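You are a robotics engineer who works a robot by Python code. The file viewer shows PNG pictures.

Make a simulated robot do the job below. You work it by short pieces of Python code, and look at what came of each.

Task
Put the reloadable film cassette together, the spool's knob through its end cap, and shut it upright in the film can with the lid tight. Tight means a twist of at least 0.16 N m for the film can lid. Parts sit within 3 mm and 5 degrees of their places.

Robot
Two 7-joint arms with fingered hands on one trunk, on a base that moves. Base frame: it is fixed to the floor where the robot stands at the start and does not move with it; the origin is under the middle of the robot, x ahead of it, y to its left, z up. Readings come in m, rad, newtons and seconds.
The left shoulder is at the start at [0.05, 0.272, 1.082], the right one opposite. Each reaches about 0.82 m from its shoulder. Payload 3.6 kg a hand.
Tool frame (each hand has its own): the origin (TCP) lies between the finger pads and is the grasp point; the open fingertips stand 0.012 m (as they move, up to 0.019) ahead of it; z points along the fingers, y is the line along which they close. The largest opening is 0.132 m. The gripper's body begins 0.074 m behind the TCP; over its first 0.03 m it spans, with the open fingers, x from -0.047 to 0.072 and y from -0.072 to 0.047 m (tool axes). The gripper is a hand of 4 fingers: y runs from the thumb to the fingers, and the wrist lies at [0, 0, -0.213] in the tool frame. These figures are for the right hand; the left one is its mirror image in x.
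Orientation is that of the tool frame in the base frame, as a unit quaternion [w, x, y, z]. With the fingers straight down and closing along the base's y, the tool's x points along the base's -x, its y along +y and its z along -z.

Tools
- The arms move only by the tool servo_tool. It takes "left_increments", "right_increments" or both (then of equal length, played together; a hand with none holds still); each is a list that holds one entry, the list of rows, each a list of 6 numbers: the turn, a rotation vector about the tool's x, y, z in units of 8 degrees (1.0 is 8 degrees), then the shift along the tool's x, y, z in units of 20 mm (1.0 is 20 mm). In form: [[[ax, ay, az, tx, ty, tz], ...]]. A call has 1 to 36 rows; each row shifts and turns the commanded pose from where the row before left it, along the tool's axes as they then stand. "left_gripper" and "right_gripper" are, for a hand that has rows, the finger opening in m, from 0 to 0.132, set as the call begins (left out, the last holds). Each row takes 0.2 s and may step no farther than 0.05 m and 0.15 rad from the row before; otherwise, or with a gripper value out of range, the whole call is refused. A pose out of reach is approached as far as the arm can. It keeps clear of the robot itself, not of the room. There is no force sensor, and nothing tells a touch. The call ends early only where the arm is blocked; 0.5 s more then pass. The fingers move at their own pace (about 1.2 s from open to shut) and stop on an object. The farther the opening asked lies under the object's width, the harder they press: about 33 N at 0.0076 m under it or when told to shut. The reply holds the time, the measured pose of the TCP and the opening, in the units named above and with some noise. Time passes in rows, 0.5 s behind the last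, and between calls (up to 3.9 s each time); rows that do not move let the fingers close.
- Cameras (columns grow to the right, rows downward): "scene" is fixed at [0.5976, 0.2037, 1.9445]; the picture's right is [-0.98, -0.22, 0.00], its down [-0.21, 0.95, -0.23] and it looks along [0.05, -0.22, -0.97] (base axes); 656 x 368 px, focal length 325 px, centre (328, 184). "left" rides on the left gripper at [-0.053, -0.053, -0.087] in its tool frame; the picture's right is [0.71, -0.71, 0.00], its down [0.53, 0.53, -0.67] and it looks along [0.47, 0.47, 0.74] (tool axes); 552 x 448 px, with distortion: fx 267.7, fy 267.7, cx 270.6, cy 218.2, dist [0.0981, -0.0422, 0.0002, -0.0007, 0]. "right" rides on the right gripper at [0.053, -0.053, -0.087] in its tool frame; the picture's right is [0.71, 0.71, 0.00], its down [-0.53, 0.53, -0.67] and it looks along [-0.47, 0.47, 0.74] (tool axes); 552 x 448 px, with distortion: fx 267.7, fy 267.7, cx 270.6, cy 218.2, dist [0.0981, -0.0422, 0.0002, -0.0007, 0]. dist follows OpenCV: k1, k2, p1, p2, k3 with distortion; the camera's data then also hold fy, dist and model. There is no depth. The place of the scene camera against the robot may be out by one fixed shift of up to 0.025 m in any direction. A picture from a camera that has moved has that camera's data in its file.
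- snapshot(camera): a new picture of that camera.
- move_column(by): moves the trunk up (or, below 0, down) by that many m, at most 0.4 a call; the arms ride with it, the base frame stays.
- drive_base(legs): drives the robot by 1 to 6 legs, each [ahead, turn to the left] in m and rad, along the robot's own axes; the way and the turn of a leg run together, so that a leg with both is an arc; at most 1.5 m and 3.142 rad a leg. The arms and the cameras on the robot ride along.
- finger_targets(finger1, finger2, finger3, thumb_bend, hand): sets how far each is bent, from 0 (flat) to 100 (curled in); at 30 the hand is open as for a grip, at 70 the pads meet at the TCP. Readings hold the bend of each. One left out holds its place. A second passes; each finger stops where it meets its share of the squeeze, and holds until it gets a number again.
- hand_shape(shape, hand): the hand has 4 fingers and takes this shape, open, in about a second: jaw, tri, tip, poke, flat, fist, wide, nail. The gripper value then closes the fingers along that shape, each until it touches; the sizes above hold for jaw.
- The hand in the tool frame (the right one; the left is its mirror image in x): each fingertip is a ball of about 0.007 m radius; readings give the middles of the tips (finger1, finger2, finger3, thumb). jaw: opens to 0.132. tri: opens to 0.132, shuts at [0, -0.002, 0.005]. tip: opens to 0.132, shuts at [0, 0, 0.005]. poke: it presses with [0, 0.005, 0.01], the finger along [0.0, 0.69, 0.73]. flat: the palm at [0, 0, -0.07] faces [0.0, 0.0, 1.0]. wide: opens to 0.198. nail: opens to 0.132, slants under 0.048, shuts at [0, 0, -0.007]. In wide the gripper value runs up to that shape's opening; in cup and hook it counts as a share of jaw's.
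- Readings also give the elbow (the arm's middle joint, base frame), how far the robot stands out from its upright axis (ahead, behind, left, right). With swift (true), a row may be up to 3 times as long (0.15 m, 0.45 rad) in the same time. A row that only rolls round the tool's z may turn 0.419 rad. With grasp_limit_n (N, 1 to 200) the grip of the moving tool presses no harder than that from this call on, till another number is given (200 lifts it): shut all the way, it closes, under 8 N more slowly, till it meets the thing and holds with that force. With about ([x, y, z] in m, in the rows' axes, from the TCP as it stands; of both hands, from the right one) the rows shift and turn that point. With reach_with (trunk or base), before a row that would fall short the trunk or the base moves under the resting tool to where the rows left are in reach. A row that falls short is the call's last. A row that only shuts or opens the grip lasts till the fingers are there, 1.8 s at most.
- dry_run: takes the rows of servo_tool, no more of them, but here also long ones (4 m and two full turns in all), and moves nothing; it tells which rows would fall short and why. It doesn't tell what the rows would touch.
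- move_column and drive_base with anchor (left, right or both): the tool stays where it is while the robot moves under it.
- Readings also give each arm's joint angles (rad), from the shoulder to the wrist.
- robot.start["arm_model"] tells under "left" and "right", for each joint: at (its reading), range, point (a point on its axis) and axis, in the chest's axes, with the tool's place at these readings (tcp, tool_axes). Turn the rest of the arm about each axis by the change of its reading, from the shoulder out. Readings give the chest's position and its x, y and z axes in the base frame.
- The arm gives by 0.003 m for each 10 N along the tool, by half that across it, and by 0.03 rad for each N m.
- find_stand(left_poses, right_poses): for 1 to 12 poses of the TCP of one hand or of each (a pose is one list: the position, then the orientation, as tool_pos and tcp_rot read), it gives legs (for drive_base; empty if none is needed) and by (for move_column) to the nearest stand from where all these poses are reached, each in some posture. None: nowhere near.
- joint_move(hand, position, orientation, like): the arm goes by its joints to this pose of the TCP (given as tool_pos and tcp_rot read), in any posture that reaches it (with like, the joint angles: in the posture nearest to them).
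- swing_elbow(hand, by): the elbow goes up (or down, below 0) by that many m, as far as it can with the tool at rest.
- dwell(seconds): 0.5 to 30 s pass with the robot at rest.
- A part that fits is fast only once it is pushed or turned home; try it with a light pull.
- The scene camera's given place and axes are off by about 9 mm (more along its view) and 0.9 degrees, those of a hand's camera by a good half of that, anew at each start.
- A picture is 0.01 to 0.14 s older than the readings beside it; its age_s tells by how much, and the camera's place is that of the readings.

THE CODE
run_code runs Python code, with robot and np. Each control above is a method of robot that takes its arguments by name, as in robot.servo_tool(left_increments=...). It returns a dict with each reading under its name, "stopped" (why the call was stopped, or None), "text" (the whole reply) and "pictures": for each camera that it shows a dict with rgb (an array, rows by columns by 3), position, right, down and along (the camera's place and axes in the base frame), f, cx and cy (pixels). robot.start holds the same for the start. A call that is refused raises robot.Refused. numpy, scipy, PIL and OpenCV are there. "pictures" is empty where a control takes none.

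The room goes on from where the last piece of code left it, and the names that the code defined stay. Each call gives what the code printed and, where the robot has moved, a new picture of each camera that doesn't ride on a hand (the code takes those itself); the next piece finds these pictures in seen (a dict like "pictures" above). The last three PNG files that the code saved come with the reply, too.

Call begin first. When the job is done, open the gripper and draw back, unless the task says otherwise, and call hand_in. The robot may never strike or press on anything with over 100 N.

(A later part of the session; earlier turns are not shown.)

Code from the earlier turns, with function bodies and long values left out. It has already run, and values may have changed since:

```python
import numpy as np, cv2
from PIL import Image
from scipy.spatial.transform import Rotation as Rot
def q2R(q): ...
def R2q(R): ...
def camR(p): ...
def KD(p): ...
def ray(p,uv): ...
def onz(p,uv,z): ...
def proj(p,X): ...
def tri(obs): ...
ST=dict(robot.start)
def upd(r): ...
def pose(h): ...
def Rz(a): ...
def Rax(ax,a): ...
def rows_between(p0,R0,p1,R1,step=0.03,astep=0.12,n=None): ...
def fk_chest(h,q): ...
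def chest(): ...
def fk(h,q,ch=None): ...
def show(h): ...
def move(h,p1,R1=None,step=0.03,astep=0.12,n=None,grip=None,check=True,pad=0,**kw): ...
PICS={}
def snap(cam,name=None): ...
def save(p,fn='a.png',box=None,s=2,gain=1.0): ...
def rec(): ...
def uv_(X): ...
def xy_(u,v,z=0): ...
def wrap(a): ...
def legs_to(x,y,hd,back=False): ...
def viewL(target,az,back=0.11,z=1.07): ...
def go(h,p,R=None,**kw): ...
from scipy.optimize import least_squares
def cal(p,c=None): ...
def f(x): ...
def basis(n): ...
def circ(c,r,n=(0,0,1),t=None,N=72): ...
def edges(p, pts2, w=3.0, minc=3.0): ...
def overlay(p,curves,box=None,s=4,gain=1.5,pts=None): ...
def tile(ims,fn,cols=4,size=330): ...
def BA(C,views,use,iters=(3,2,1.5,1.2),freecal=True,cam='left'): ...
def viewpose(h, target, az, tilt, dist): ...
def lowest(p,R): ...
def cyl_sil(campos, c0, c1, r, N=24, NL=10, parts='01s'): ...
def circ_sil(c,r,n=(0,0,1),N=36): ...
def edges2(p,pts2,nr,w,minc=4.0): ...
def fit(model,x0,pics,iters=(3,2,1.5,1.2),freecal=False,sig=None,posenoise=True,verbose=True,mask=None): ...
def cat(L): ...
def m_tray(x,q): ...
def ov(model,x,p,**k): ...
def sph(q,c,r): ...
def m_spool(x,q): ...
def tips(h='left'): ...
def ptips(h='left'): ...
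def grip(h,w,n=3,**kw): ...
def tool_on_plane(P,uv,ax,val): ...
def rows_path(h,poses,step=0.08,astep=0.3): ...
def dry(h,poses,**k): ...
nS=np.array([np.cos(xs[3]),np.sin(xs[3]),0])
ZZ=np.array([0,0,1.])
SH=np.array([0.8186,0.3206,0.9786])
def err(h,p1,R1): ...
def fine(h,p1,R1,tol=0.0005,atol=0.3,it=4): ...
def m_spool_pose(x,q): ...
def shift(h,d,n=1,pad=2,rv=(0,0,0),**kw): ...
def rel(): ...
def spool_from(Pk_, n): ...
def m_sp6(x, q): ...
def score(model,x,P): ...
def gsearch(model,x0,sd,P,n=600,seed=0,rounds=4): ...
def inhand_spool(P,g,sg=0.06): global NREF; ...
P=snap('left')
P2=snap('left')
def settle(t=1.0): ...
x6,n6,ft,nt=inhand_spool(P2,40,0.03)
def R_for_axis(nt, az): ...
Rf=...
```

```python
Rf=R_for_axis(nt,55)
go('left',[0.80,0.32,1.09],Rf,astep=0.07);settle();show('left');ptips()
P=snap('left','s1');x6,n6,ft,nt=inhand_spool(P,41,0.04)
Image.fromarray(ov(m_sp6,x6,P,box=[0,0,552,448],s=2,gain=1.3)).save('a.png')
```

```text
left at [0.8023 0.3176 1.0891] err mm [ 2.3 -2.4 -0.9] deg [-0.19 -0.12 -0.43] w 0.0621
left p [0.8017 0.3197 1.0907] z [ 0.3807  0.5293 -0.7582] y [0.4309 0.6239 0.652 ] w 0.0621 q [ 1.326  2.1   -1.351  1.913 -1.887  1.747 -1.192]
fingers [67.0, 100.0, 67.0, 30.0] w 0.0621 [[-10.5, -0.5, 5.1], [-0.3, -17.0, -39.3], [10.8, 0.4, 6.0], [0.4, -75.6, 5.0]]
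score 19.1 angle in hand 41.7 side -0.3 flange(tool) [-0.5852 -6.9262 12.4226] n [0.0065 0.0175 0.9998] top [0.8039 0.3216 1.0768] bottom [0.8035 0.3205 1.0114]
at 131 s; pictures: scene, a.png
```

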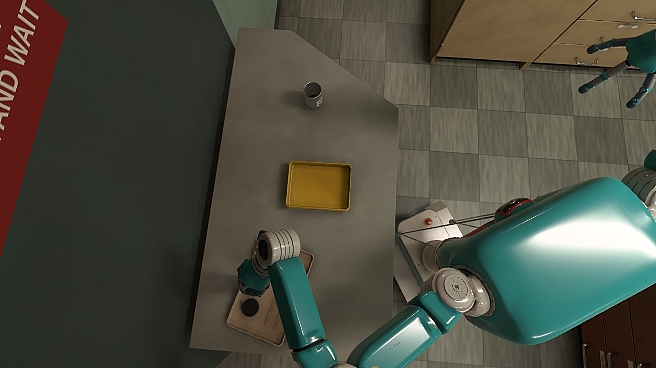

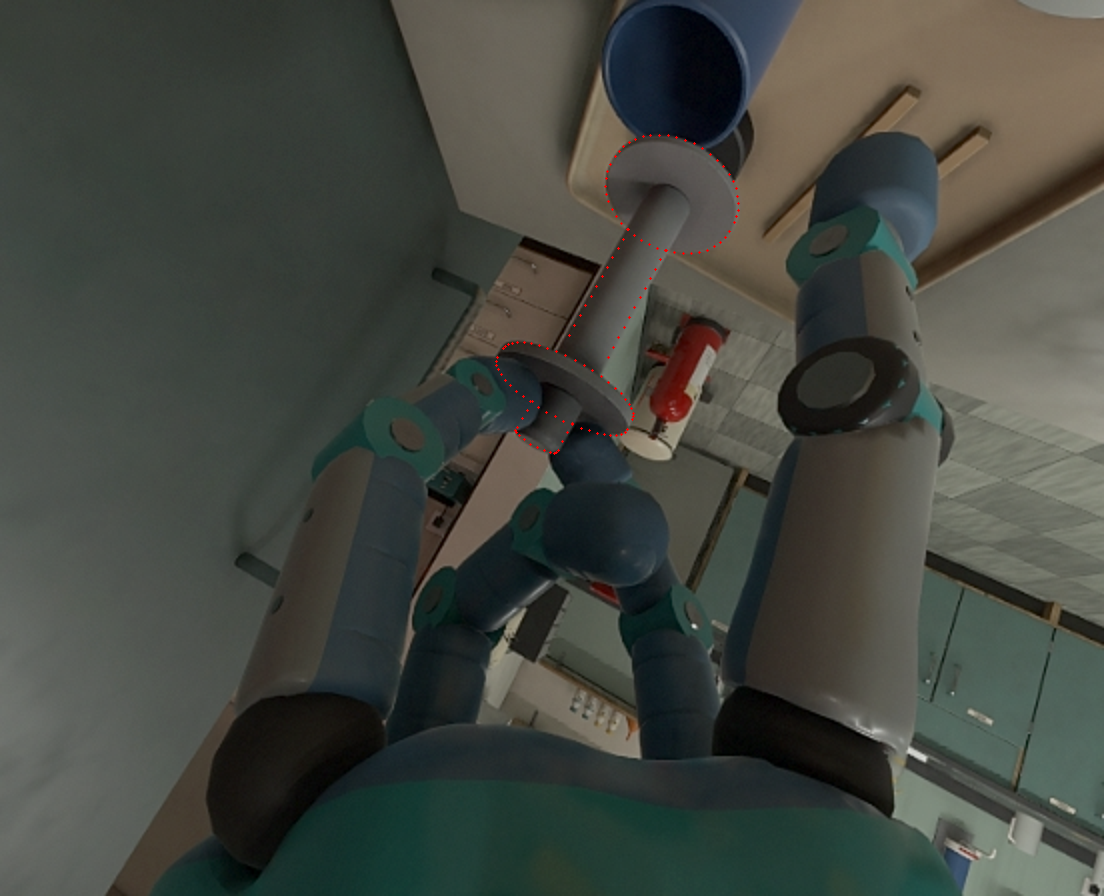

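```python
def m_sp_tool(x,q):
    # x: flange-top centre in tool (3), side angle, pivot angle, flange radius, L
    R=q['tR'];p=q['tp'];n=R@np.array([np.sin(x[3]),np.cos(x[3])*np.sin(x[4]),-np.cos(x[3])*np.cos(x[4])])
    c=q['position'];L=x[6];th=0.0027;rf=x[5];A=p+R@x[:3]-n*L;rc=x[7]
    return cat([cyl_sil(c,A,A+n*th,rf,parts='01'),cyl_sil(c,A+n*(L-th),A+n*L,rf,parts='0'),cyl_sil(c,A+n*0.016,A+n*(L-0.012),rc,parts='s',NL=12)])
def ntool(x): return np.array([np.sin(x[3]),np.cos(x[3])*np.sin(x[4]),-np.cos(x[3])*np.cos(x[4])])
x0=np.r_[0.0002,-0.0065,0.0130,0,np.radians(41.3),0.0182,0.065,0.0058]
xh=fit(m_sp_tool,x0,[P],iters=(2,1.5,1),posenoise=False,sig=[.0002,.001,.001,.02,.03,.0003,.0004,.0005])
bt=xh[:3]-ntool(xh)*xh[6];print('bottom in tool',bt)
Rf=R_for_axis(ntool(xh),55)
tgt=SH+[0,0,0.009]-Rf@bt
go('left',tgt+[0,0,0.01],Rf,step=0.01);fine('left',tgt,Rf,tol=0.001,it=2);settle();show('left')
P=snap('left','s2')
def m_shell(x,q):
    c=q['position']
    return cat([cyl_sil(c,[x[0],x[1],x[2]-0.071],x[:3],x[3]),circ_sil(x[:3],x[4])])
def both(x,q): return cat([m_sp_tool(xh,q),m_shell(np.r_[SH,0.0221,0.020],q)])
Image.fromarray(ov(both,None,P,box=[230,0,450,250],s=4,gain=1.3)).save('a.png')
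```

```text
x [ 0.0001 -0.0064  0.0142  0.0014  0.7429  0.0185  0.065   0.0063] cal [] rms 0.343 n 88
bottom in tool [-0.     -0.0504  0.0621]
left at [0.8149 0.3169 1.0772] err mm [-1.   0.3 -0.2] deg [0.17 0.25 0.12] w 0.0621
left fine err mm [ 0.1  0.4 -0.7] deg [-0.27 -0.32 -0.01] it 1
left p [0.8159 0.3171 1.0668] z [ 0.3908  0.5526 -0.7361] y [0.4207 0.6041 0.6768] w 0.0621 q [ 1.278  2.051 -1.382  1.881 -1.937  1.7   -1.154]
at 134 s; pictures: scene, a.png
```

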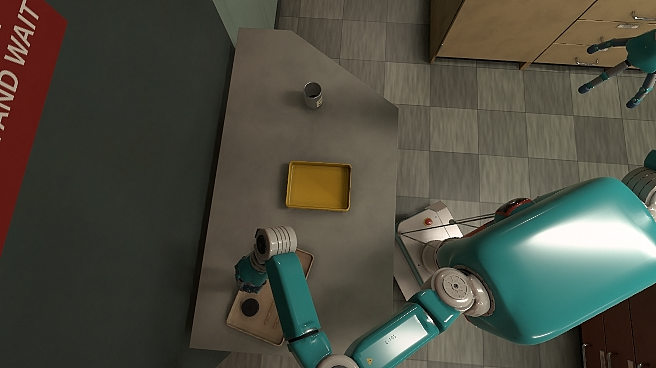

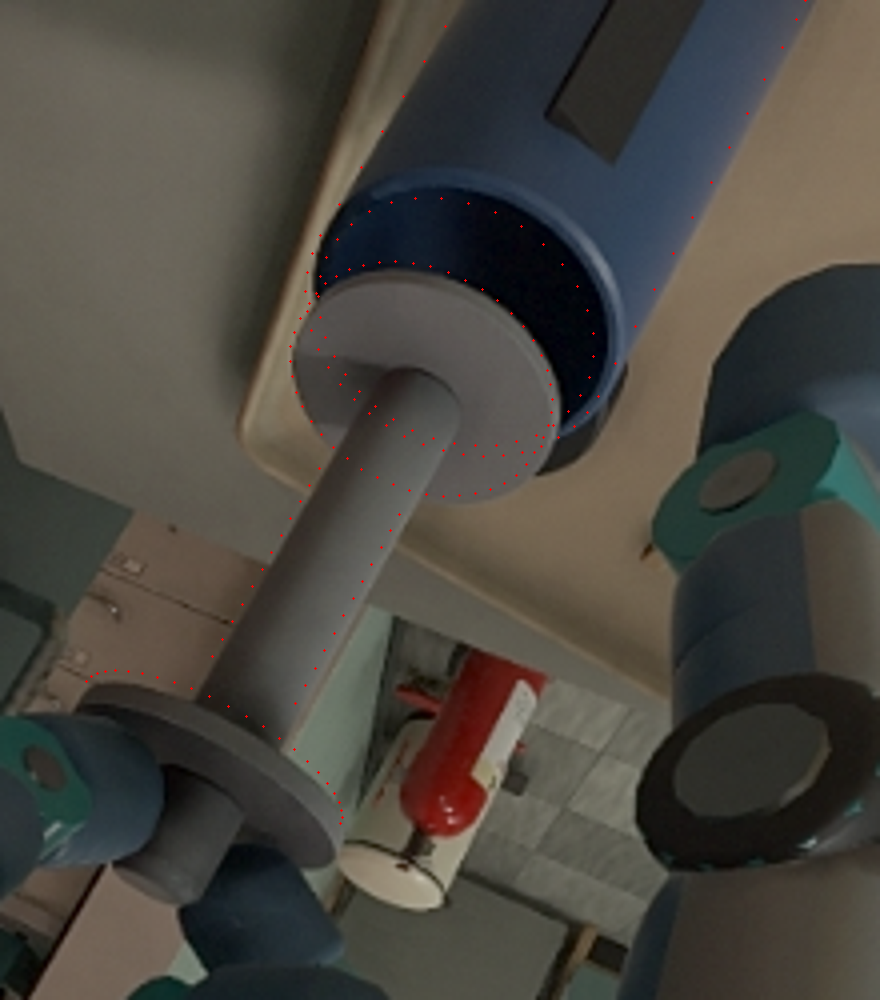

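```python
def m_sp_tool(x,q):
    R=q['tR'];p=q['tp'];n=R@ntool(x)
    c=q['position'];L=x[6];th=x[8];rf=x[5];A=p+R@x[:3]-n*L;rc=x[7]
    return cat([cyl_sil(c,A,A+n*th,rf,parts='01'),cyl_sil(c,A+n*(L-th),A+n*L,rf,parts='0',N=30),cyl_sil(c,A+n*L,A+n*(L+0.0001),rf,parts='0',N=30),
       cyl_sil(c,A+n*0.02,A+n*(L-0.012),rc,parts='s',NL=12),cyl_sil(c,A+n*(L+0.004),A+n*(L+0.013),rc,parts='1',N=10)])
x0=np.r_[0.0002,-0.0058,0.0130,0,np.radians(41.3),0.0183,0.065,0.0058,0.0026]
sd=[.0002,.0012,.0012,.015,.02,.0003,.0005,.0003,.0002]
xh,s=gsearch(m_sp_tool,x0,sd,[PICS['s1'],PICS['s2']],n=500,rounds=5);print(xh,s)
xh=fit(m_sp_tool,xh,[PICS['s1'],PICS['s2']],iters=(1,1),posenoise=False,sig=sd)
def m_sh3(x,q): return m_shell(np.r_[x,0.0219,0.0198],q)
for v in('s1','s2'):
    xsh,s=gsearch(m_sh3,SH,[.002,.002,.001],PICS[v],n=300);xsh=fit(m_sh3,xsh,[PICS[v]],iters=(1,1),posenoise=False,sig=[.002,.002,.001]);print(v,(xsh-SH)*1000)
def both(x,q): return cat([m_sp_tool(xh,q),m_sh3(xsh,q)])
Image.fromarray(ov(both,None,P,box=[230,0,450,250],s=4,gain=1.3)).save('a.png')
n_=P['tR']@ntool(xh);top=P['tp']+P['tR']@xh[:3];print('n',n_,'top-shell',(top-xsh)*1000,'bottom-shell',(top-n_*xh[6]-xsh)*1000)
```

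```text
[ 0.0002 -0.0058  0.0129  0.0063  0.7478  0.0184  0.0659  0.0058  0.0033] 19.74130635179652
x [ 0.0003 -0.0057  0.0127  0.0102  0.7567  0.0184  0.0657  0.0058  0.0033] cal [] rms 0.299 n 159
x [0.8192 0.3209 0.9767] cal [] rms 0.314 n 38
s1 [ 0.613   0.3078 -1.8706]
x [0.8178 0.3174 0.9798] cal [] rms 0.25 n 24
s2 [-0.8267 -3.168   1.1733]
n [-0.0037  0.0187  0.9998] top-shell [ 0.4398  3.3703 73.8282] bottom-shell [0.6833 2.1377 8.092 ]
at 134 s; pictures: a.png
```

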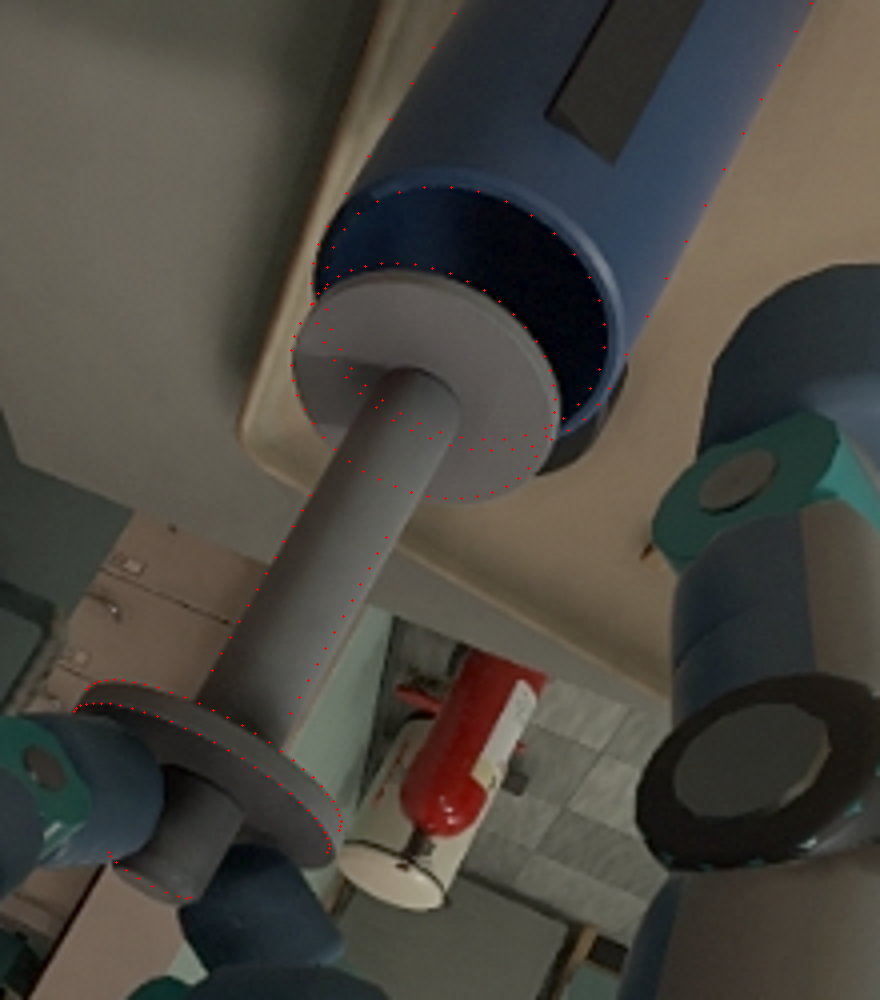

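```python
def avgsnap(cam,name=None,n=4):
    ps=[]
    for i in range(n):
        upd(robot.dwell(seconds=0.5));ps.append(snap(cam))
    p=dict(ps[-1]);p['rgb']=np.mean([q['rgb'].astype(float) for q in ps],0).round().astype(np.uint8)
    for k in('position','right','down','along','tp'):
        if k in p: p[k]=np.mean([q[k] for q in ps],0)
    if name:PICS[name]=p
    return p
def zoom(P,box,s,fn,gain=1.4,curves=(),grid=10):
    I=overlay(P,list(curves),box=list(box),s=s,gain=gain).copy()
    for gx in range((box[0]+grid-1)//grid*grid,box[2],grid):
        X=int((gx-box[0]+.5)*s);cv2.line(I,(X,0),(X,8),(255,255,0),1);cv2.putText(I,str(gx),(X-12,22),0,0.4,(255,255,0),1)
    for gy in range((box[1]+grid-1)//grid*grid,box[3],grid):
        Y=int((gy-box[1]+.5)*s);cv2.line(I,(0,Y),(8,Y),(255,255,0),1);cv2.putText(I,str(gy),(10,Y+4),0,0.4,(255,255,0),1)
    Image.fromarray(I).save(fn)
P=avgsnap('left','s3')
zoom(P,(295,30,395,135),10,'a.png');zoom(P,(240,160,330,235),10,'b.png',gain=1.8)
```

```text
at 136 s; pictures: scene, a.png, b.png
```

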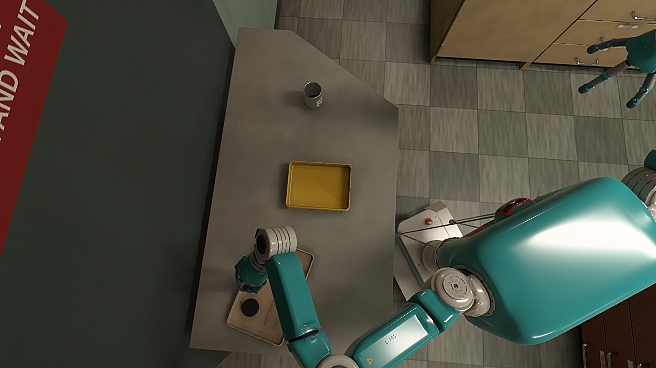

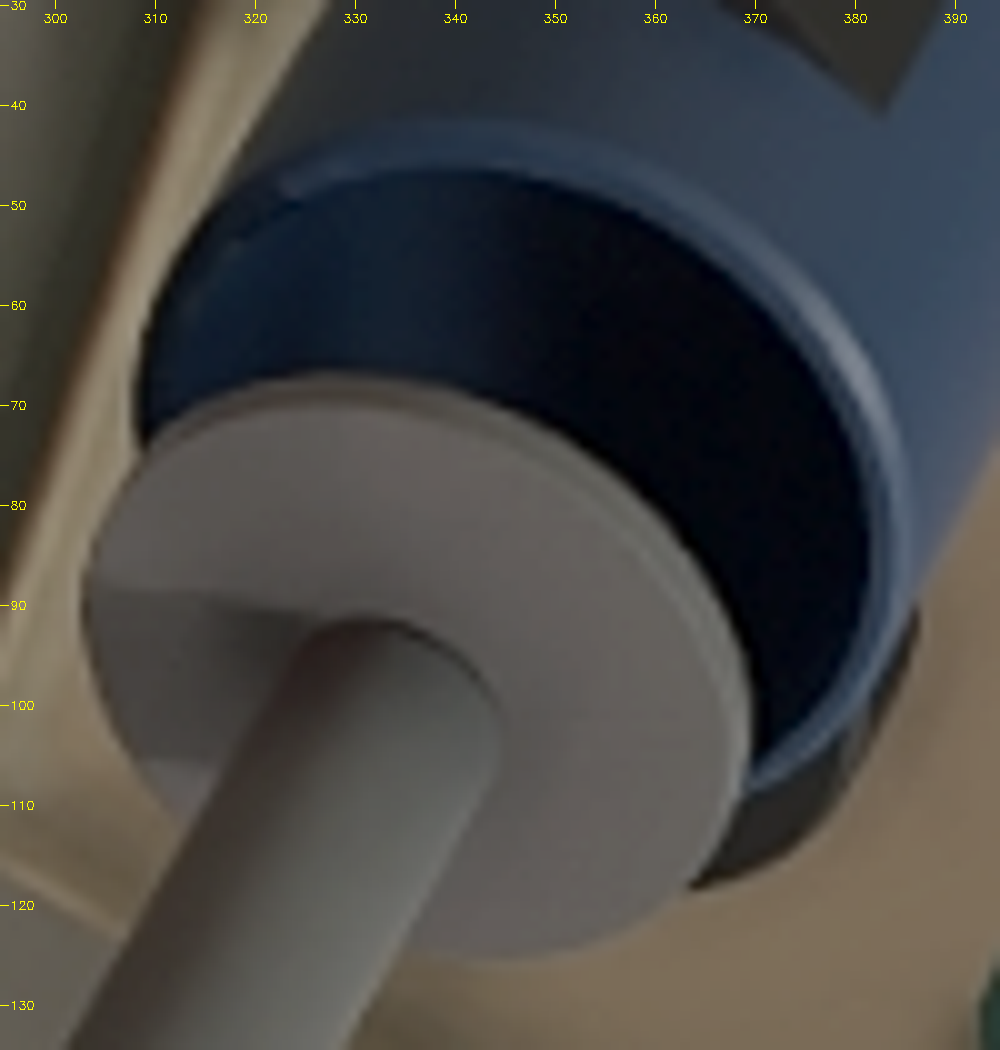

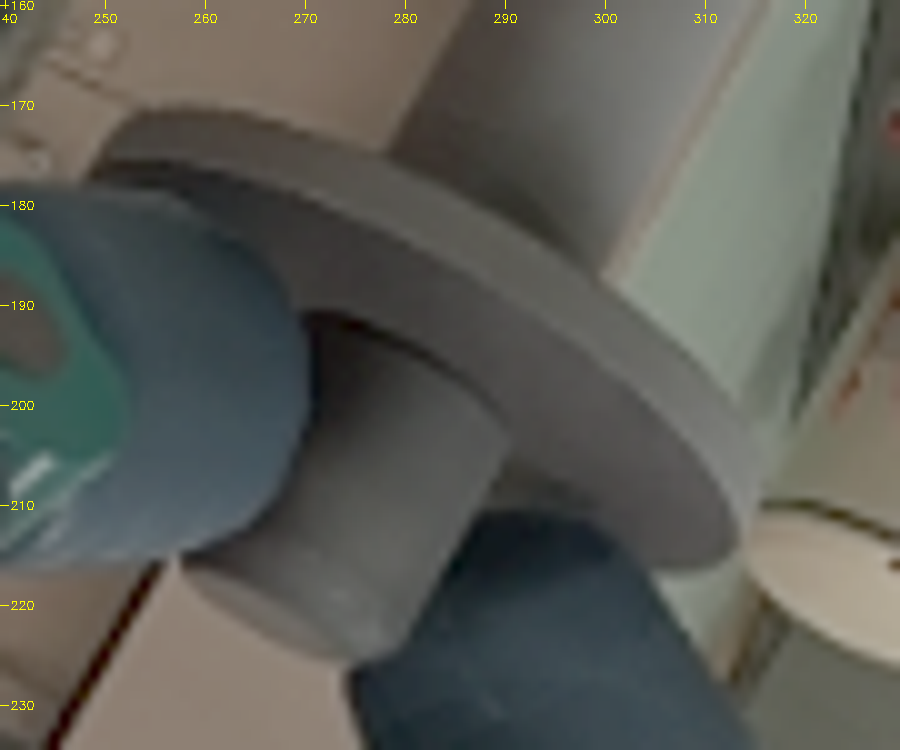

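```python
def zp(pts,box,s): return np.array(pts,float)/s-0.5+np.array(box[:2])
def dist_curve(q,X,pts):
    c=proj(q,X);A=c[:-1];D=c[1:]-A
    t=np.clip(((pts[:,None]-A)*D).sum(2)/(D*D).sum(1),0,1);V=pts[:,None]-(A+t[...,None]*D)
    j=(V*V).sum(2).argmin(1);v=V[np.arange(len(pts)),j];d=D[j]
    return (v[:,0]*d[:,1]-v[:,1]*d[:,0])/np.linalg.norm(d,axis=1)
TT=np.linspace(0,2*np.pi,181)
def dcirc(q,c,r,n,pts): return dist_curve(q,circ(c,r,n,TT),pts)
b1=(295,30);b2=(240,160)
s_in=zp([(300,197),(360,177),(440,167),(520,172),(600,192),(680,232),(760,298),(820,378),(860,470),(871,550),(862,630),(830,698),(780,750)],b1,10)
s_out=zp([(150,310),(136,380),(141,440),(770,785),(830,735),(880,675),(910,600)],b1,10)
f_top=zp([(170,445),(240,413),(330,403),(420,413),(510,445),(600,505),(670,580),(715,660),(730,740),(720,820),(690,880),(620,935),(520,962),(440,955),(84,600),(95,680),(130,760),(175,815)],b1,10)
f_low=zp([(200,400),(270,377),(350,371),(440,385),(530,418),(620,480),(700,565),(745,660),(753,730)],b1,10)
t_top=zp([(100,165),(130,158),(200,165),(300,195),(400,237),(500,290),(600,358),(680,430),(725,490),(738,535),(715,566),(665,570)],b2,10)
t_low=zp([(130,115),(190,104),(280,117),(380,150),(500,208),(600,275),(690,358),(745,425)],b2,10)
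P=PICS['s3'];q=cal(P);R=P['tR'];p=P['tp']
x0=np.r_[0.0002,-0.0058,0.0130,0,np.radians(42),0.0183,0.0653,0.0058,0.0027];sd=np.array([.0002,.002,.002,.03,.05,.0003,.0004,.0003,.0003])
def f(x):
    n=R@ntool(x);T=p+R@x[:3];A=T-n*x[6]
    return np.r_[dcirc(q,A+n*x[8],x[5],n,f_top),dcirc(q,A,x[5],n,f_low),dcirc(q,T,x[5],n,t_top),dcirc(q,T-n*x[8],x[5],n,t_low),0.3*(x-x0)/sd]
s=least_squares(f,x0,x_scale=1e-3);xh=s.x;print(xh,np.round(s.fun,1))
n_=R@ntool(xh);top=p+R@xh[:3];bot=top-n_*xh[6];print(n_,top,bot)
for rin,rout in[(0.020,0.0221),(0.0198,0.0219),(0.0197,0.0217)]:
    s=least_squares(lambda x:np.r_[dcirc(q,x,rin,ZZ,s_in),dcirc(q,x-[0,0,0.0004],rout,ZZ,s_out)],SH,x_scale=1e-3);print(rin,(s.x-SH)*1000,np.round(s.fun,1),'bottom-shell',(bot-s.x)*1000)
```

```text
[ 0.0001 -0.0063  0.0114 -0.0043  0.7415  0.0187  0.0658  0.0058  0.0027] [-0.1 -0.3 -0.4 -0.7 -0.9 -0.7 -0.5 -0.4  0.   0.2 -0.  -0.1 -0.2  0.2  0.   0.  -0.1  0.1 -0.2  0.3  0.6  0.8  0.7  0.9  0.5  0.1 -0.   0.1  0.2  0.5  0.7
  0.6  0.4  0.4  0.4  0.3 -0.  -0.3  0.2 -0.2 -0.4 -0.6 -0.7 -0.8 -0.6 -0.  -0.1 -0.2 -0.1 -0.2 -0.   0.1  0.4  0.4  0.  -0. ]
[-0.0005 -0.002   1.    ] [0.8177 0.3196 1.0541] [0.8177 0.3198 0.9884]
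0.02 [-1.1881 -3.2636  1.22  ] [-0.4 -0.1  0.1 -0.  -0.2 -0.1  0.1  0.3  0.3  0.2 -0.3 -0.6 -0.7 -0.1  0.1  0.5  0.   0.5  0.3  0.2] bottom-shell [0.2842 2.4205 8.5418]
0.0198 [-1.3228 -4.4637  2.298 ] [-0.4 -0.1  0.1 -0.  -0.2 -0.1  0.1  0.3  0.3  0.2 -0.3 -0.7 -0.7 -0.   0.1  0.5  0.   0.5  0.3  0.2] bottom-shell [0.4188 3.6207 7.4638]
0.0197 [-1.4199 -5.393   3.201 ] [-0.4 -0.1  0.1 -0.  -0.2 -0.2  0.1  0.3  0.3  0.2 -0.3 -0.6 -0.6 -0.1  0.   0.5 -0.   0.5  0.2  0.1] bottom-shell [0.516  4.5499 6.5608]
at 136 s; pictures: none, as the robot has not moved
```

```python
SHe=np.array([0.8175,0.3180,0.9792])
def spool_now():
    p,R=pose('left');n=R@ntool(xh);top=p+R@xh[:3];bot=top-n*xh[6]
    print('bottom-shell',np.round((bot-SHe)*1000,1),'top-shell',np.round((top-SHe)*1000,1));return bot,top
def toward(dz,tol=0.0005,it=4):
    for i in range(it):
        b,t=spool_now();d=SHe+[0,0,dz]-b
        if np.linalg.norm(d[:2])<tol and abs(d[2])<0.0012: break
        shift('left',d*(1 if i==0 else 0.7),n=max(1,int(np.linalg.norm(d)/0.003)),pad=4)
    else: spool_now()
toward(0.003)
P=avgsnap('left','s4');spool_now()
zoom(P,(290,35,395,140),9,'a.png',curves=[proj(cal(P),circ(SHe,0.020))])
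```

```text
bottom-shell [0.2 1.8 9.2] top-shell [ 0.2  1.6 75. ]
shift [-0.2 -1.8 -6.2] moved [-0.4 -2.4 -4.9] rot [0. 0. 0.] at [0.8155 0.3147 1.0619]
bottom-shell [-0.2 -0.6  4.3] top-shell [-0.2 -0.8 70.1]
shift [ 0.1  0.5 -0.9] moved [ 0.1  1.6 -1.3] rot [0. 0. 0.] at [0.8156 0.3163 1.0606]
bottom-shell [-0.1  1.   3. ] top-shell [-0.1  0.8 68.8]
shift [ 0.1 -0.7 -0. ] moved [-0.2 -1.4 -0.1] rot [0. 0. 0.] at [0.8154 0.3149 1.0605]
bottom-shell [-0.3 -0.4  2.9] top-shell [-0.3 -0.6 68.7]
shift [0.2 0.3 0.1] moved [ 0.5  1.2 -0.3] rot [0. 0. 0.] at [0.8159 0.3161 1.0602]
bottom-shell [0.2 0.8 2.6] top-shell [ 0.2  0.6 68.4]
bottom-shell [0.2 0.8 2.6] top-shell [ 0.2  0.6 68.4]
at 143 s; pictures: scene, a.png
```

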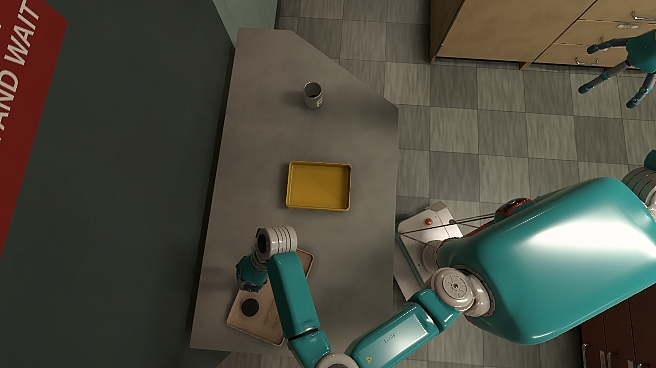

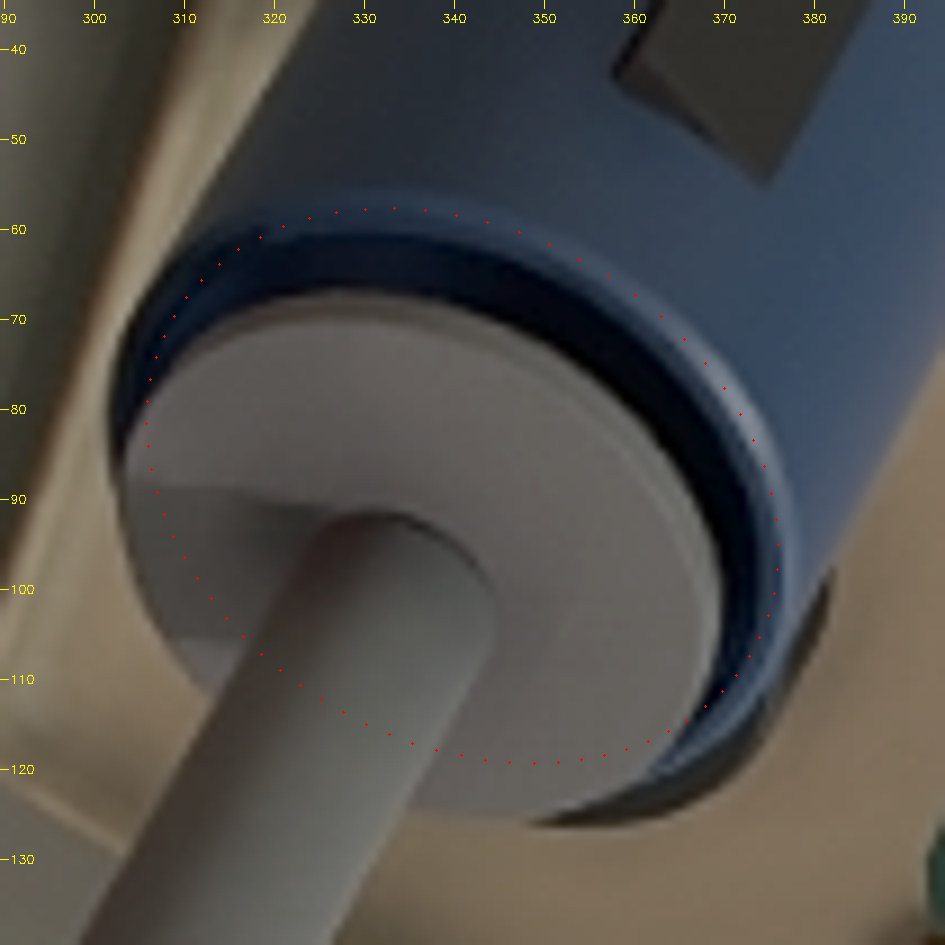

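```python
b1=(290,35)
s_in=zp([(200,310),(260,258),(340,234),(420,234),(500,255),(580,297),(660,365),(720,445),(752,530),(755,620),(730,690),(680,745)],b1,9)
s_out=zp([(135,310),(110,400),(118,480),(650,778),(720,745),(770,690),(797,620)],b1,9)
q=cal(P);b,t=spool_now()
s=least_squares(lambda x:np.r_[dcirc(q,x,0.020,ZZ,s_in),dcirc(q,x-[0,0,0.0004],0.0221,ZZ,s_out)],SH,x_scale=1e-3);print((s.x-SH)*1000,np.round(s.fun,1),'bottom-shell',(b-s.x)*1000)
ims=[]
for i in range(3):
    shift('left',[0,0,-0.0018],pad=4);settle(0.5)
    P=snap('left');ims.append(overlay(P,[],box=[280,40,400,160],s=5))
tile(ims,'a.png',cols=3,size=520)
```

```text
bottom-shell [0.2 0.8 2.6] top-shell [ 0.2  0.6 68.4]
[-0.9602 -1.505   1.4633] [ 1.1 -0.  -0.5 -0.7 -0.5 -0.1  0.4  0.5  0.6  0.3 -0.3 -0.8 -0.4 -0.   0.3  0.4 -0.2 -0.2  0. ] bottom-shell [ 0.0562 -0.3381  1.7485]
shift [ 0.   0.  -1.8] moved [-0.3 -2.1 -1.6] rot [0. 0. 0.] at [0.8156 0.314  1.0586]
shift [ 0.   0.  -1.8] moved [-1.2  0.7 -1.9] rot [0. 0. 0.] at [0.8145 0.3147 1.0568]
shift [ 0.   0.  -1.8] moved [-0.1 -2.  -2.8] rot [0. 0. 0.] at [0.8144 0.3127 1.0541]
at 147 s; pictures: scene, a.png
```

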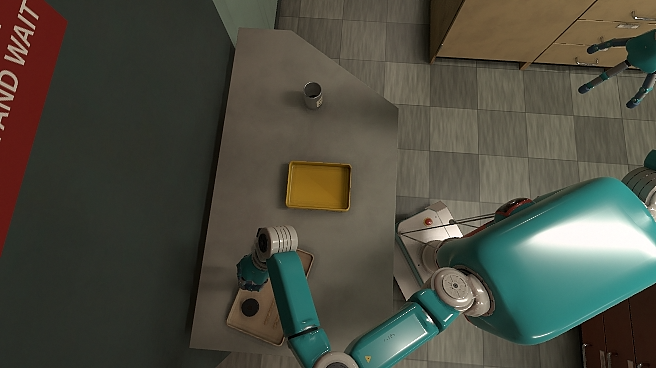

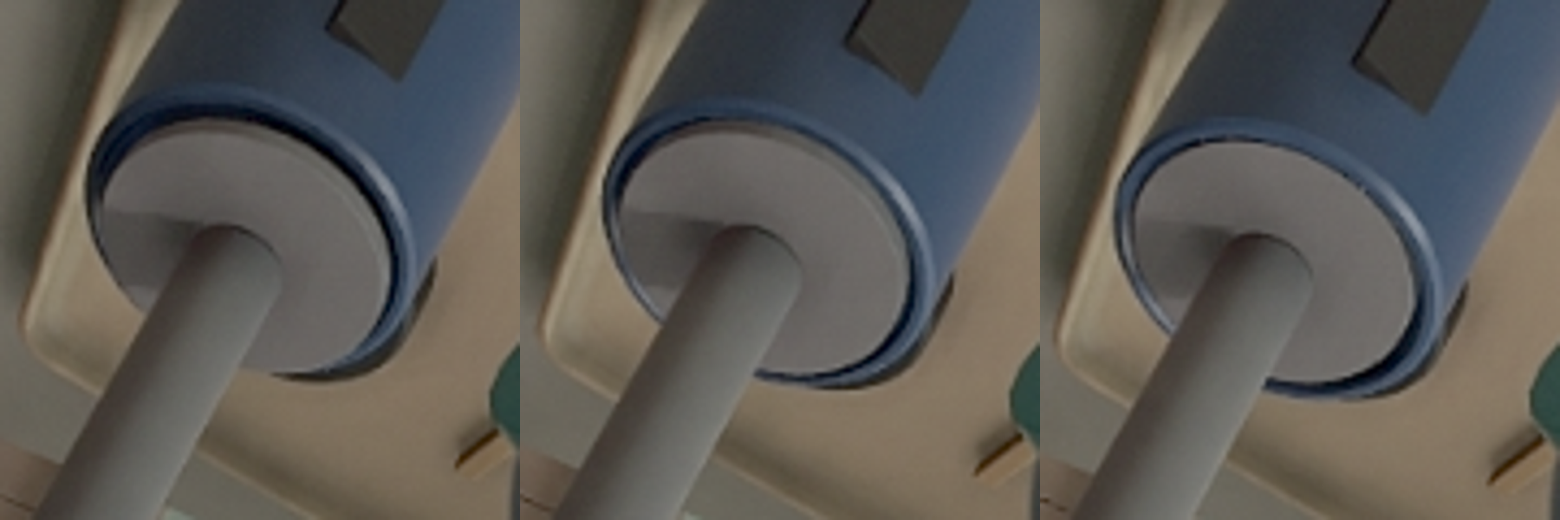

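```python
def shell_rel(P,x0,sd=[.002,.002,.001]):
    x,s=gsearch(m_sh3,x0,sd,P,n=250,rounds=3);x=fit(m_sh3,x,[P],iters=(1,1),posenoise=False,sig=sd,verbose=False);return x
def m_sh3(x,q): return m_shell(np.r_[x,0.0220,0.0199],q)
shift('left',[0.001,0.003,-0.012],n=4,pad=4);settle(0.5)
P=snap('left');xsh=shell_rel(P,SH);print((xsh-SH)*1000);SHe=xsh;b,t=spool_now()
ims=[ov(m_sh3,xsh,P,box=[220,40,400,240],s=4)]
d=xsh-t;d[2]=-0.02;d[:2]=np.clip(d[:2],-0.002,0.002)
shift('left',d,n=5,pad=4);settle(0.5)
P=snap('left');xsh=shell_rel(P,SH);print((xsh-SH)*1000);SHe=xsh;b,t=spool_now()
ims.append(ov(m_sh3,xsh,P,box=[220,40,400,240],s=4))
tile(ims,'a.png',cols=2,size=720)
```

```text
shift [  1.   3. -12.] moved [  2.7   5.5 -11. ] rot [0. 0. 0.] at [0.8171 0.3182 1.0431]
[ 0.222  -2.3375  0.6954]
bottom-shell [  0.1   2.6 -14.6] top-shell [ 0.   2.5 51.2]
shift [ -0.  -2. -20.] moved [  0.   -1.3 -20. ] rot [0. 0. 0.] at [0.8171 0.3169 1.0231]
[-0.0232 -1.3458 -0.7233]
bottom-shell [  0.4   0.3 -33.2] top-shell [ 0.4  0.2 32.6]
at 152 s; pictures: scene, a.png
```

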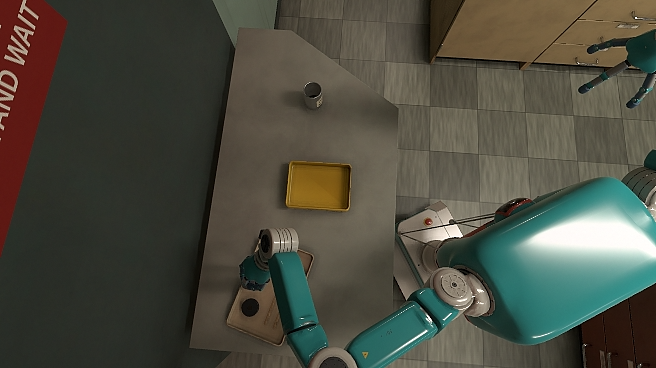

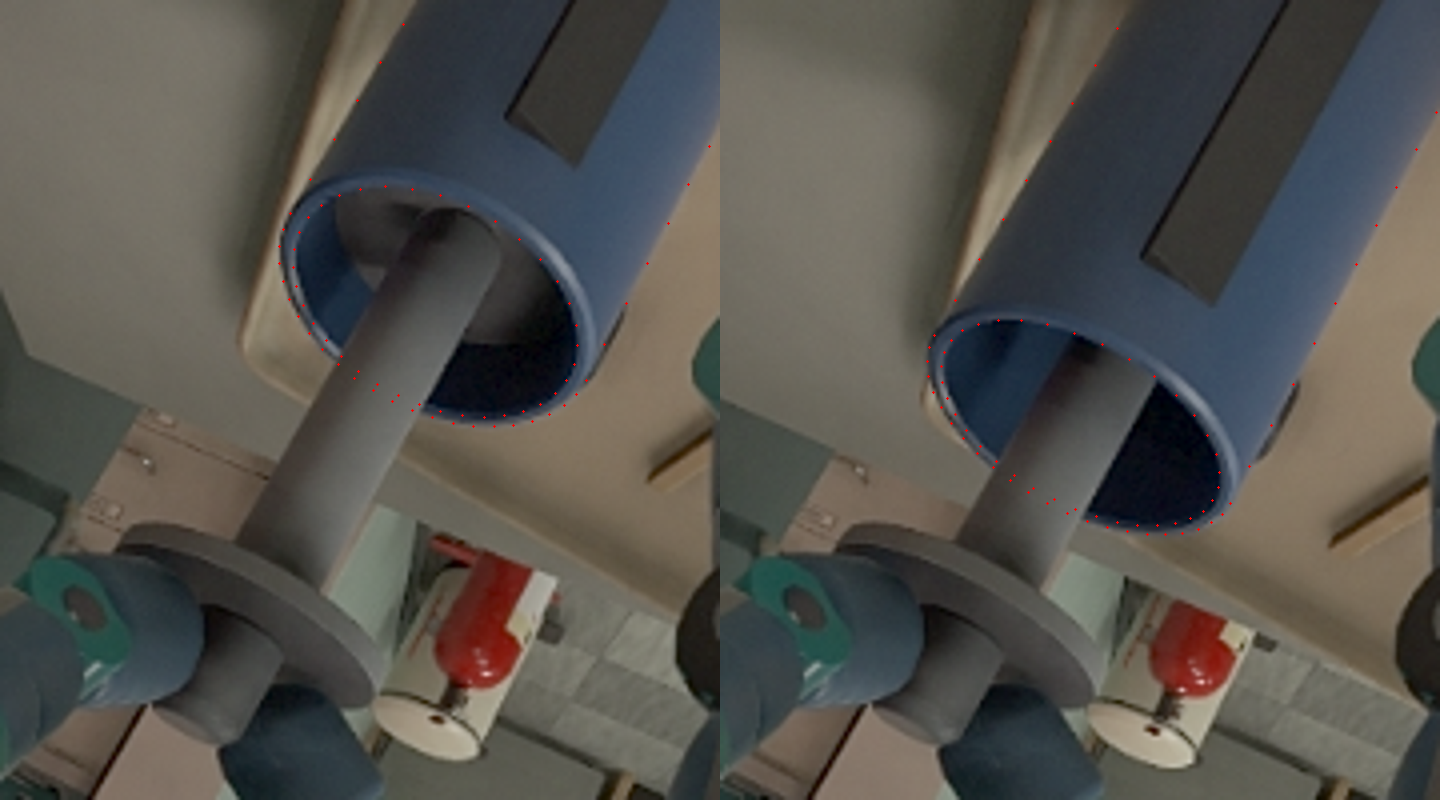

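```python
shift('left',[-0.0003,0,-0.024],n=6,pad=4);settle(0.5)
P=avgsnap('left','s5',3);xsh=shell_rel(P,SH);print((xsh-SH)*1000);SHe=xsh;b,t=spool_now()
p,R=pose('left');print(p+tips()@R.T)
zoom(P,(225,110,375,240),7,'a.png',curves=[proj(cal(P),m_sh3(xsh,cal(P))[0])]);save(P,'b.png')
```

```text
shift [ -0.3   0.  -24. ] moved [ -1.7  -1.2 -24.3] rot [0. 0. 0.] at [0.8155 0.3157 0.9988]
[ 0.2984 -2.2291 -0.54  ]
bottom-shell [ -1.5  -0.  -57.5] top-shell [-1.5 -0.1  8.2]
[[0.826  0.3122 0.9948]
 [0.7933 0.2835 1.0163]
 [0.8093 0.3255 0.9947]
 [0.7854 0.273  0.944 ]]
at 156 s; pictures: scene, a.png, b.png
```

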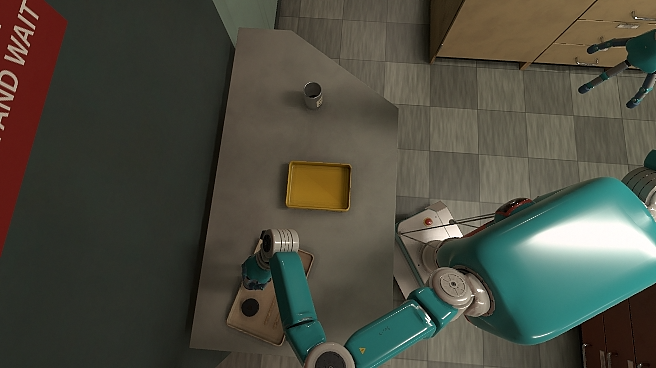

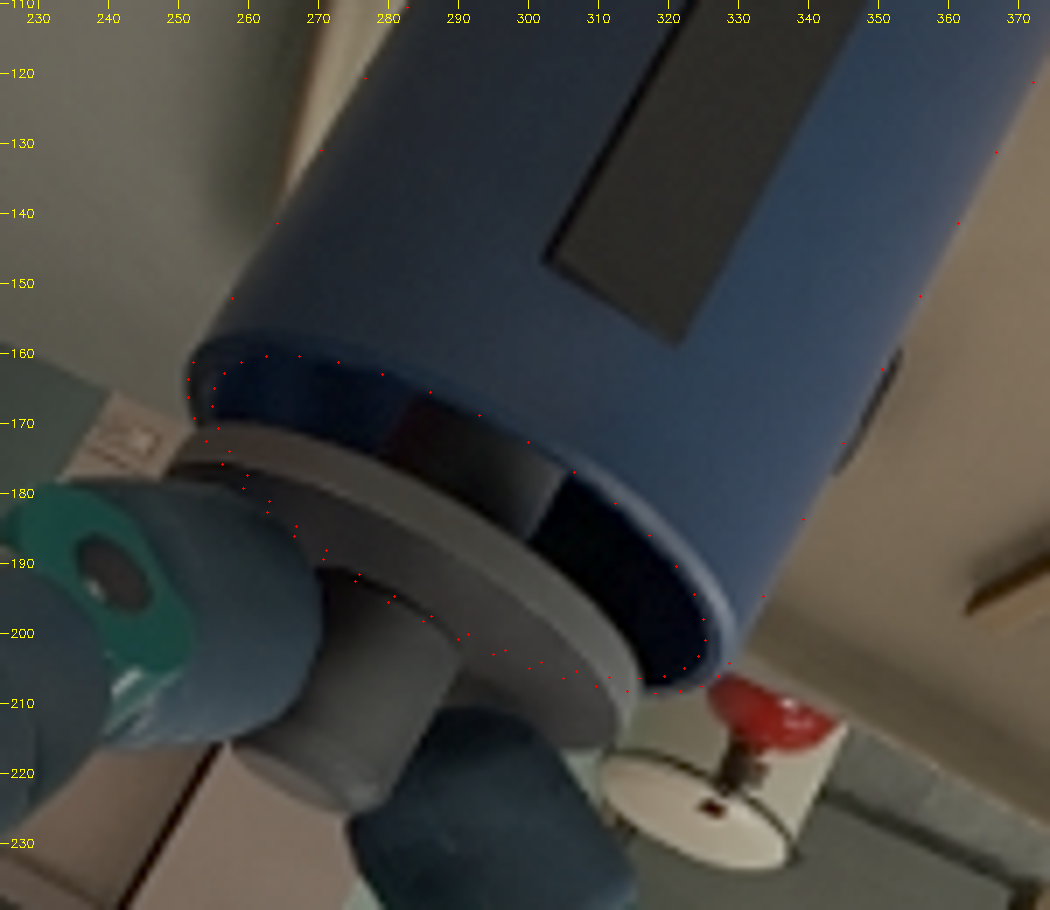

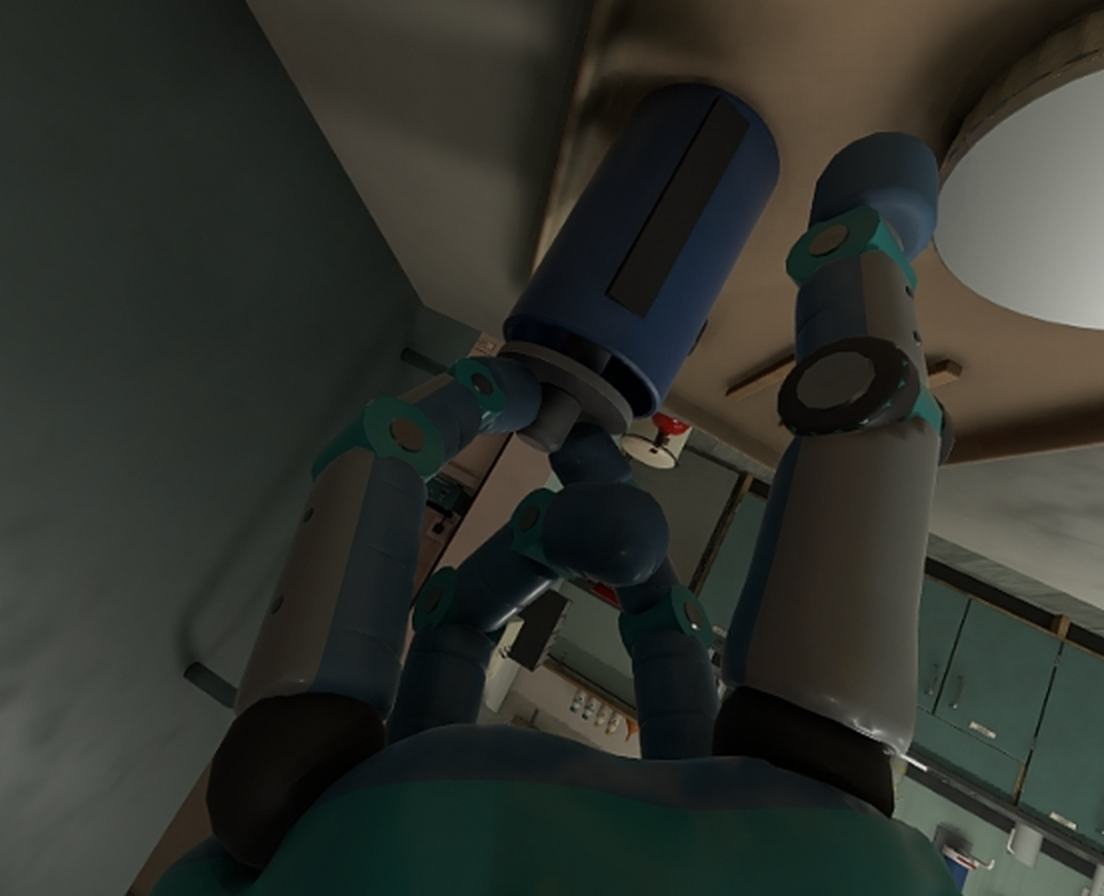

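```python
q=cal(P);print(q['right'],q['along'],q['position'])
print(proj(q,t),proj(q,xsh),proj(q,[xsh[0],xsh[1],t[2]]))
zoom(P,(225,110,375,240),7,'a.png',curves=[proj(q,circ([xsh[0],xsh[1],t[2]],0.0185)),proj(q,circ(t,0.0185)),proj(q,circ(xsh,0.022))])
```

```text
[-0.8783 -0.0196 -0.4776] [ 0.098   0.9706 -0.22  ] [0.8059 0.1901 1.0268]
[[284.183  200.1224]] [[289.0505 185.2878]] [[281.4628 198.8027]]
at 156 s; pictures: a.png
```

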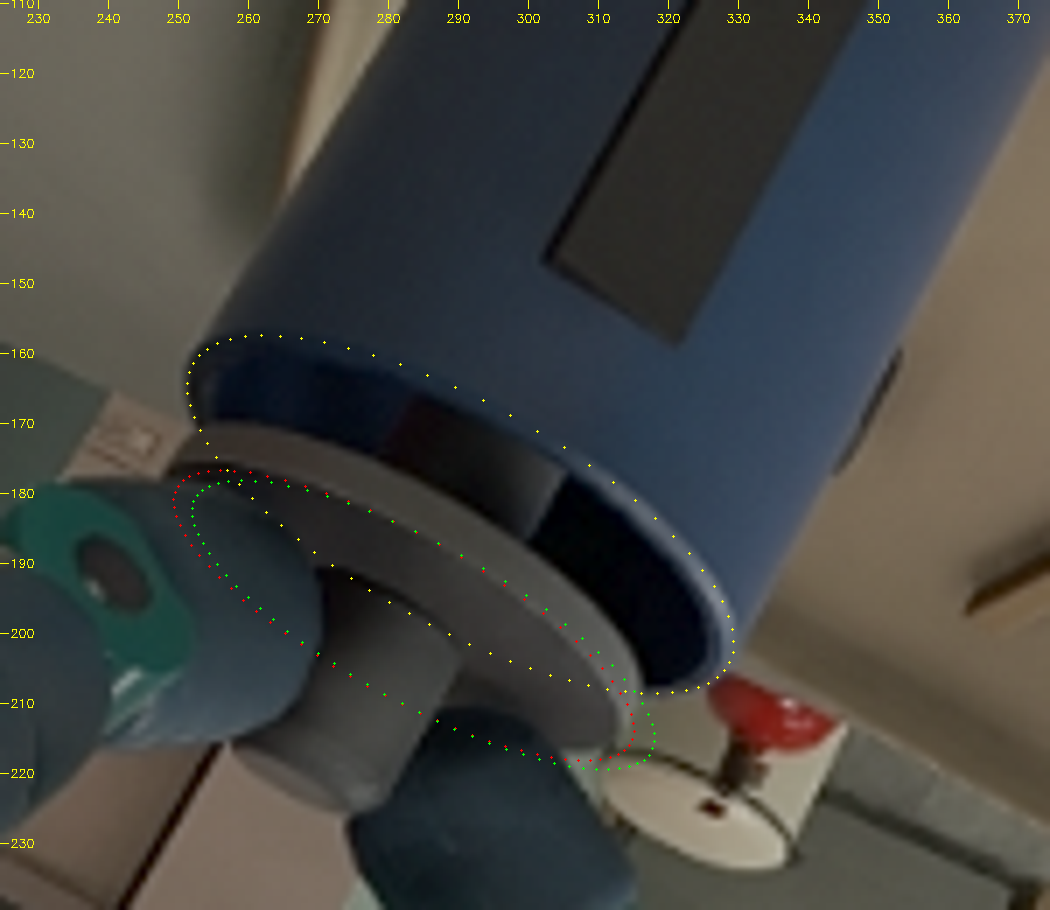

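```python
for k,p_ in PICS.items():
    if p_['cam']!='left':continue
    print(k,np.round(p_['tR'].T@(p_['position']-p_['tp'])*1000,1),np.round(np.degrees(Rot.from_matrix(p_['tR'].T@camR(p_)).as_rotvec()),2))
print(xh)
```

```text
l1 [-53.2 -53.9 -87.6] [-39.77  16.39 -43.  ]
v70 [-54.2 -53.3 -85.8] [-39.78  16.41 -42.94]
v20 [-54.7 -52.7 -88.2] [-39.69  16.5  -42.92]
v120 [-51.9 -53.5 -86.8] [-39.63  16.6  -42.8 ]
v170 [-51.5 -51.2 -87.5] [-39.72  16.55 -42.83]
v220 [-52.  -52.9 -86.8] [-39.67  16.53 -43.03]
v270 [-53.1 -52.2 -85.7] [-39.64  16.61 -42.98]
v320 [-54.8 -52.5 -87.9] [-39.73  16.34 -42.99]
t320 [-52.5 -52.6 -85.8] [-39.74  16.36 -42.93]
t250 [-52.3 -54.  -86.5] [-39.72  16.47 -43.07]
t180 [-51.7 -53.8 -86.1] [-39.74  16.46 -42.99]
t110 [-53.2 -54.4 -85.5] [-39.71  16.48 -42.88]
t60 [-52.8 -51.5 -86.7] [-39.63  16.49 -42.93]
t80 [-53.  -52.7 -85.9] [-39.68  16.41 -43.02]
k1 [-53.6 -51.8 -87. ] [-39.73  16.33 -42.9 ]
k2 [-52.1 -53.  -85.4] [-39.77  16.54 -42.82]
k3 [-51.7 -52.9 -85.9] [-39.66  16.6  -42.87]
k4 [-52.5 -51.2 -86.1] [-39.63  16.45 -42.83]
s1 [-53.5 -54.2 -85.9] [-39.76  16.46 -42.87]
s2 [-53.2 -53.8 -88.2] [-39.72  16.5  -42.97]
s3 [-53.2 -53.9 -88.2] [-39.72  16.5  -42.96]
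s4 [-52.7 -53.9 -87.5] [-39.81  16.4  -42.97]
s5 [-55.1 -52.4 -86.3] [-39.72  16.51 -43.08]
[ 0.0001 -0.0063  0.0114 -0.0043  0.7415  0.0187  0.0658  0.0058  0.0027]
at 156 s; pictures: none, as the robot has not moved
```

```python
MR={'left':Rot.from_matrix([p_['tR'].T@camR(p_) for p_ in PICS.values() if p_['cam']=='left']).mean().as_matrix(),
    'right':Rot.from_matrix([p_['tR'].T@camR(p_) for p_ in PICS.values() if p_['cam']=='right']).mean().as_matrix()}
MP={'left':np.array([-.053,-.053,-.0868]),'right':np.array([.053,-.053,-.0868])}
_snap=snap
def snap(cam,name=None):
    p=_snap(cam)
    if cam!='scene':
        p['tp_read']=p['tp'];p['tR']=camR(p)@MR[cam].T;p['tp']=p['position']-p['tR']@MP[cam]
        p['fk']=fk(cam,ST[cam+'_joint angles'])[0]
    if name:PICS[name]=p
    return p
xh[:3]=[0.0003,-0.0054,0.0126]
def look_spool(fn):
    global xsh
    P=avgsnap('left',None,2);xsh=shell_rel(P,SH);t=P['tp']+P['tR']@xh[:3]
    print('cam-based tp',P['tp'],'read',P['tp_read'],'fk',P['fk'],'shell',(xsh-SH)*1000,'top-shell',(t-xsh)*1000)
    q=cal(P);zoom(P,(225,130,375,250),7,fn,curves=[proj(q,circ(t,0.0185)),proj(q,circ(xsh,0.022))]);return P
look_spool('a.png')
shift('left',[-0.0007,0,-0.004],n=2,pad=3);look_spool('b.png')
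```

```text
cam-based tp [0.8176 0.3151 0.9988] read [0.8156 0.3157 0.9989] fk [0.8154 0.3171 1.0009] shell [ 0.302  -2.3971 -0.5037] top-shell [1.1116 0.7847 7.81  ]
shift [-0.7  0.  -4. ] moved [-0.5 -0.1 -4.7] rot [0. 0. 0.] at [0.8151 0.3156 0.9942]
cam-based tp [0.8169 0.3155 0.9934] read [0.815  0.3156 0.9942] fk [0.8147 0.3166 0.9964] shell [ 0.6973 -1.1121 -0.3551] top-shell [ 0.0307 -0.1234  2.1902]
at 159 s; pictures: scene, a.png, b.png
```

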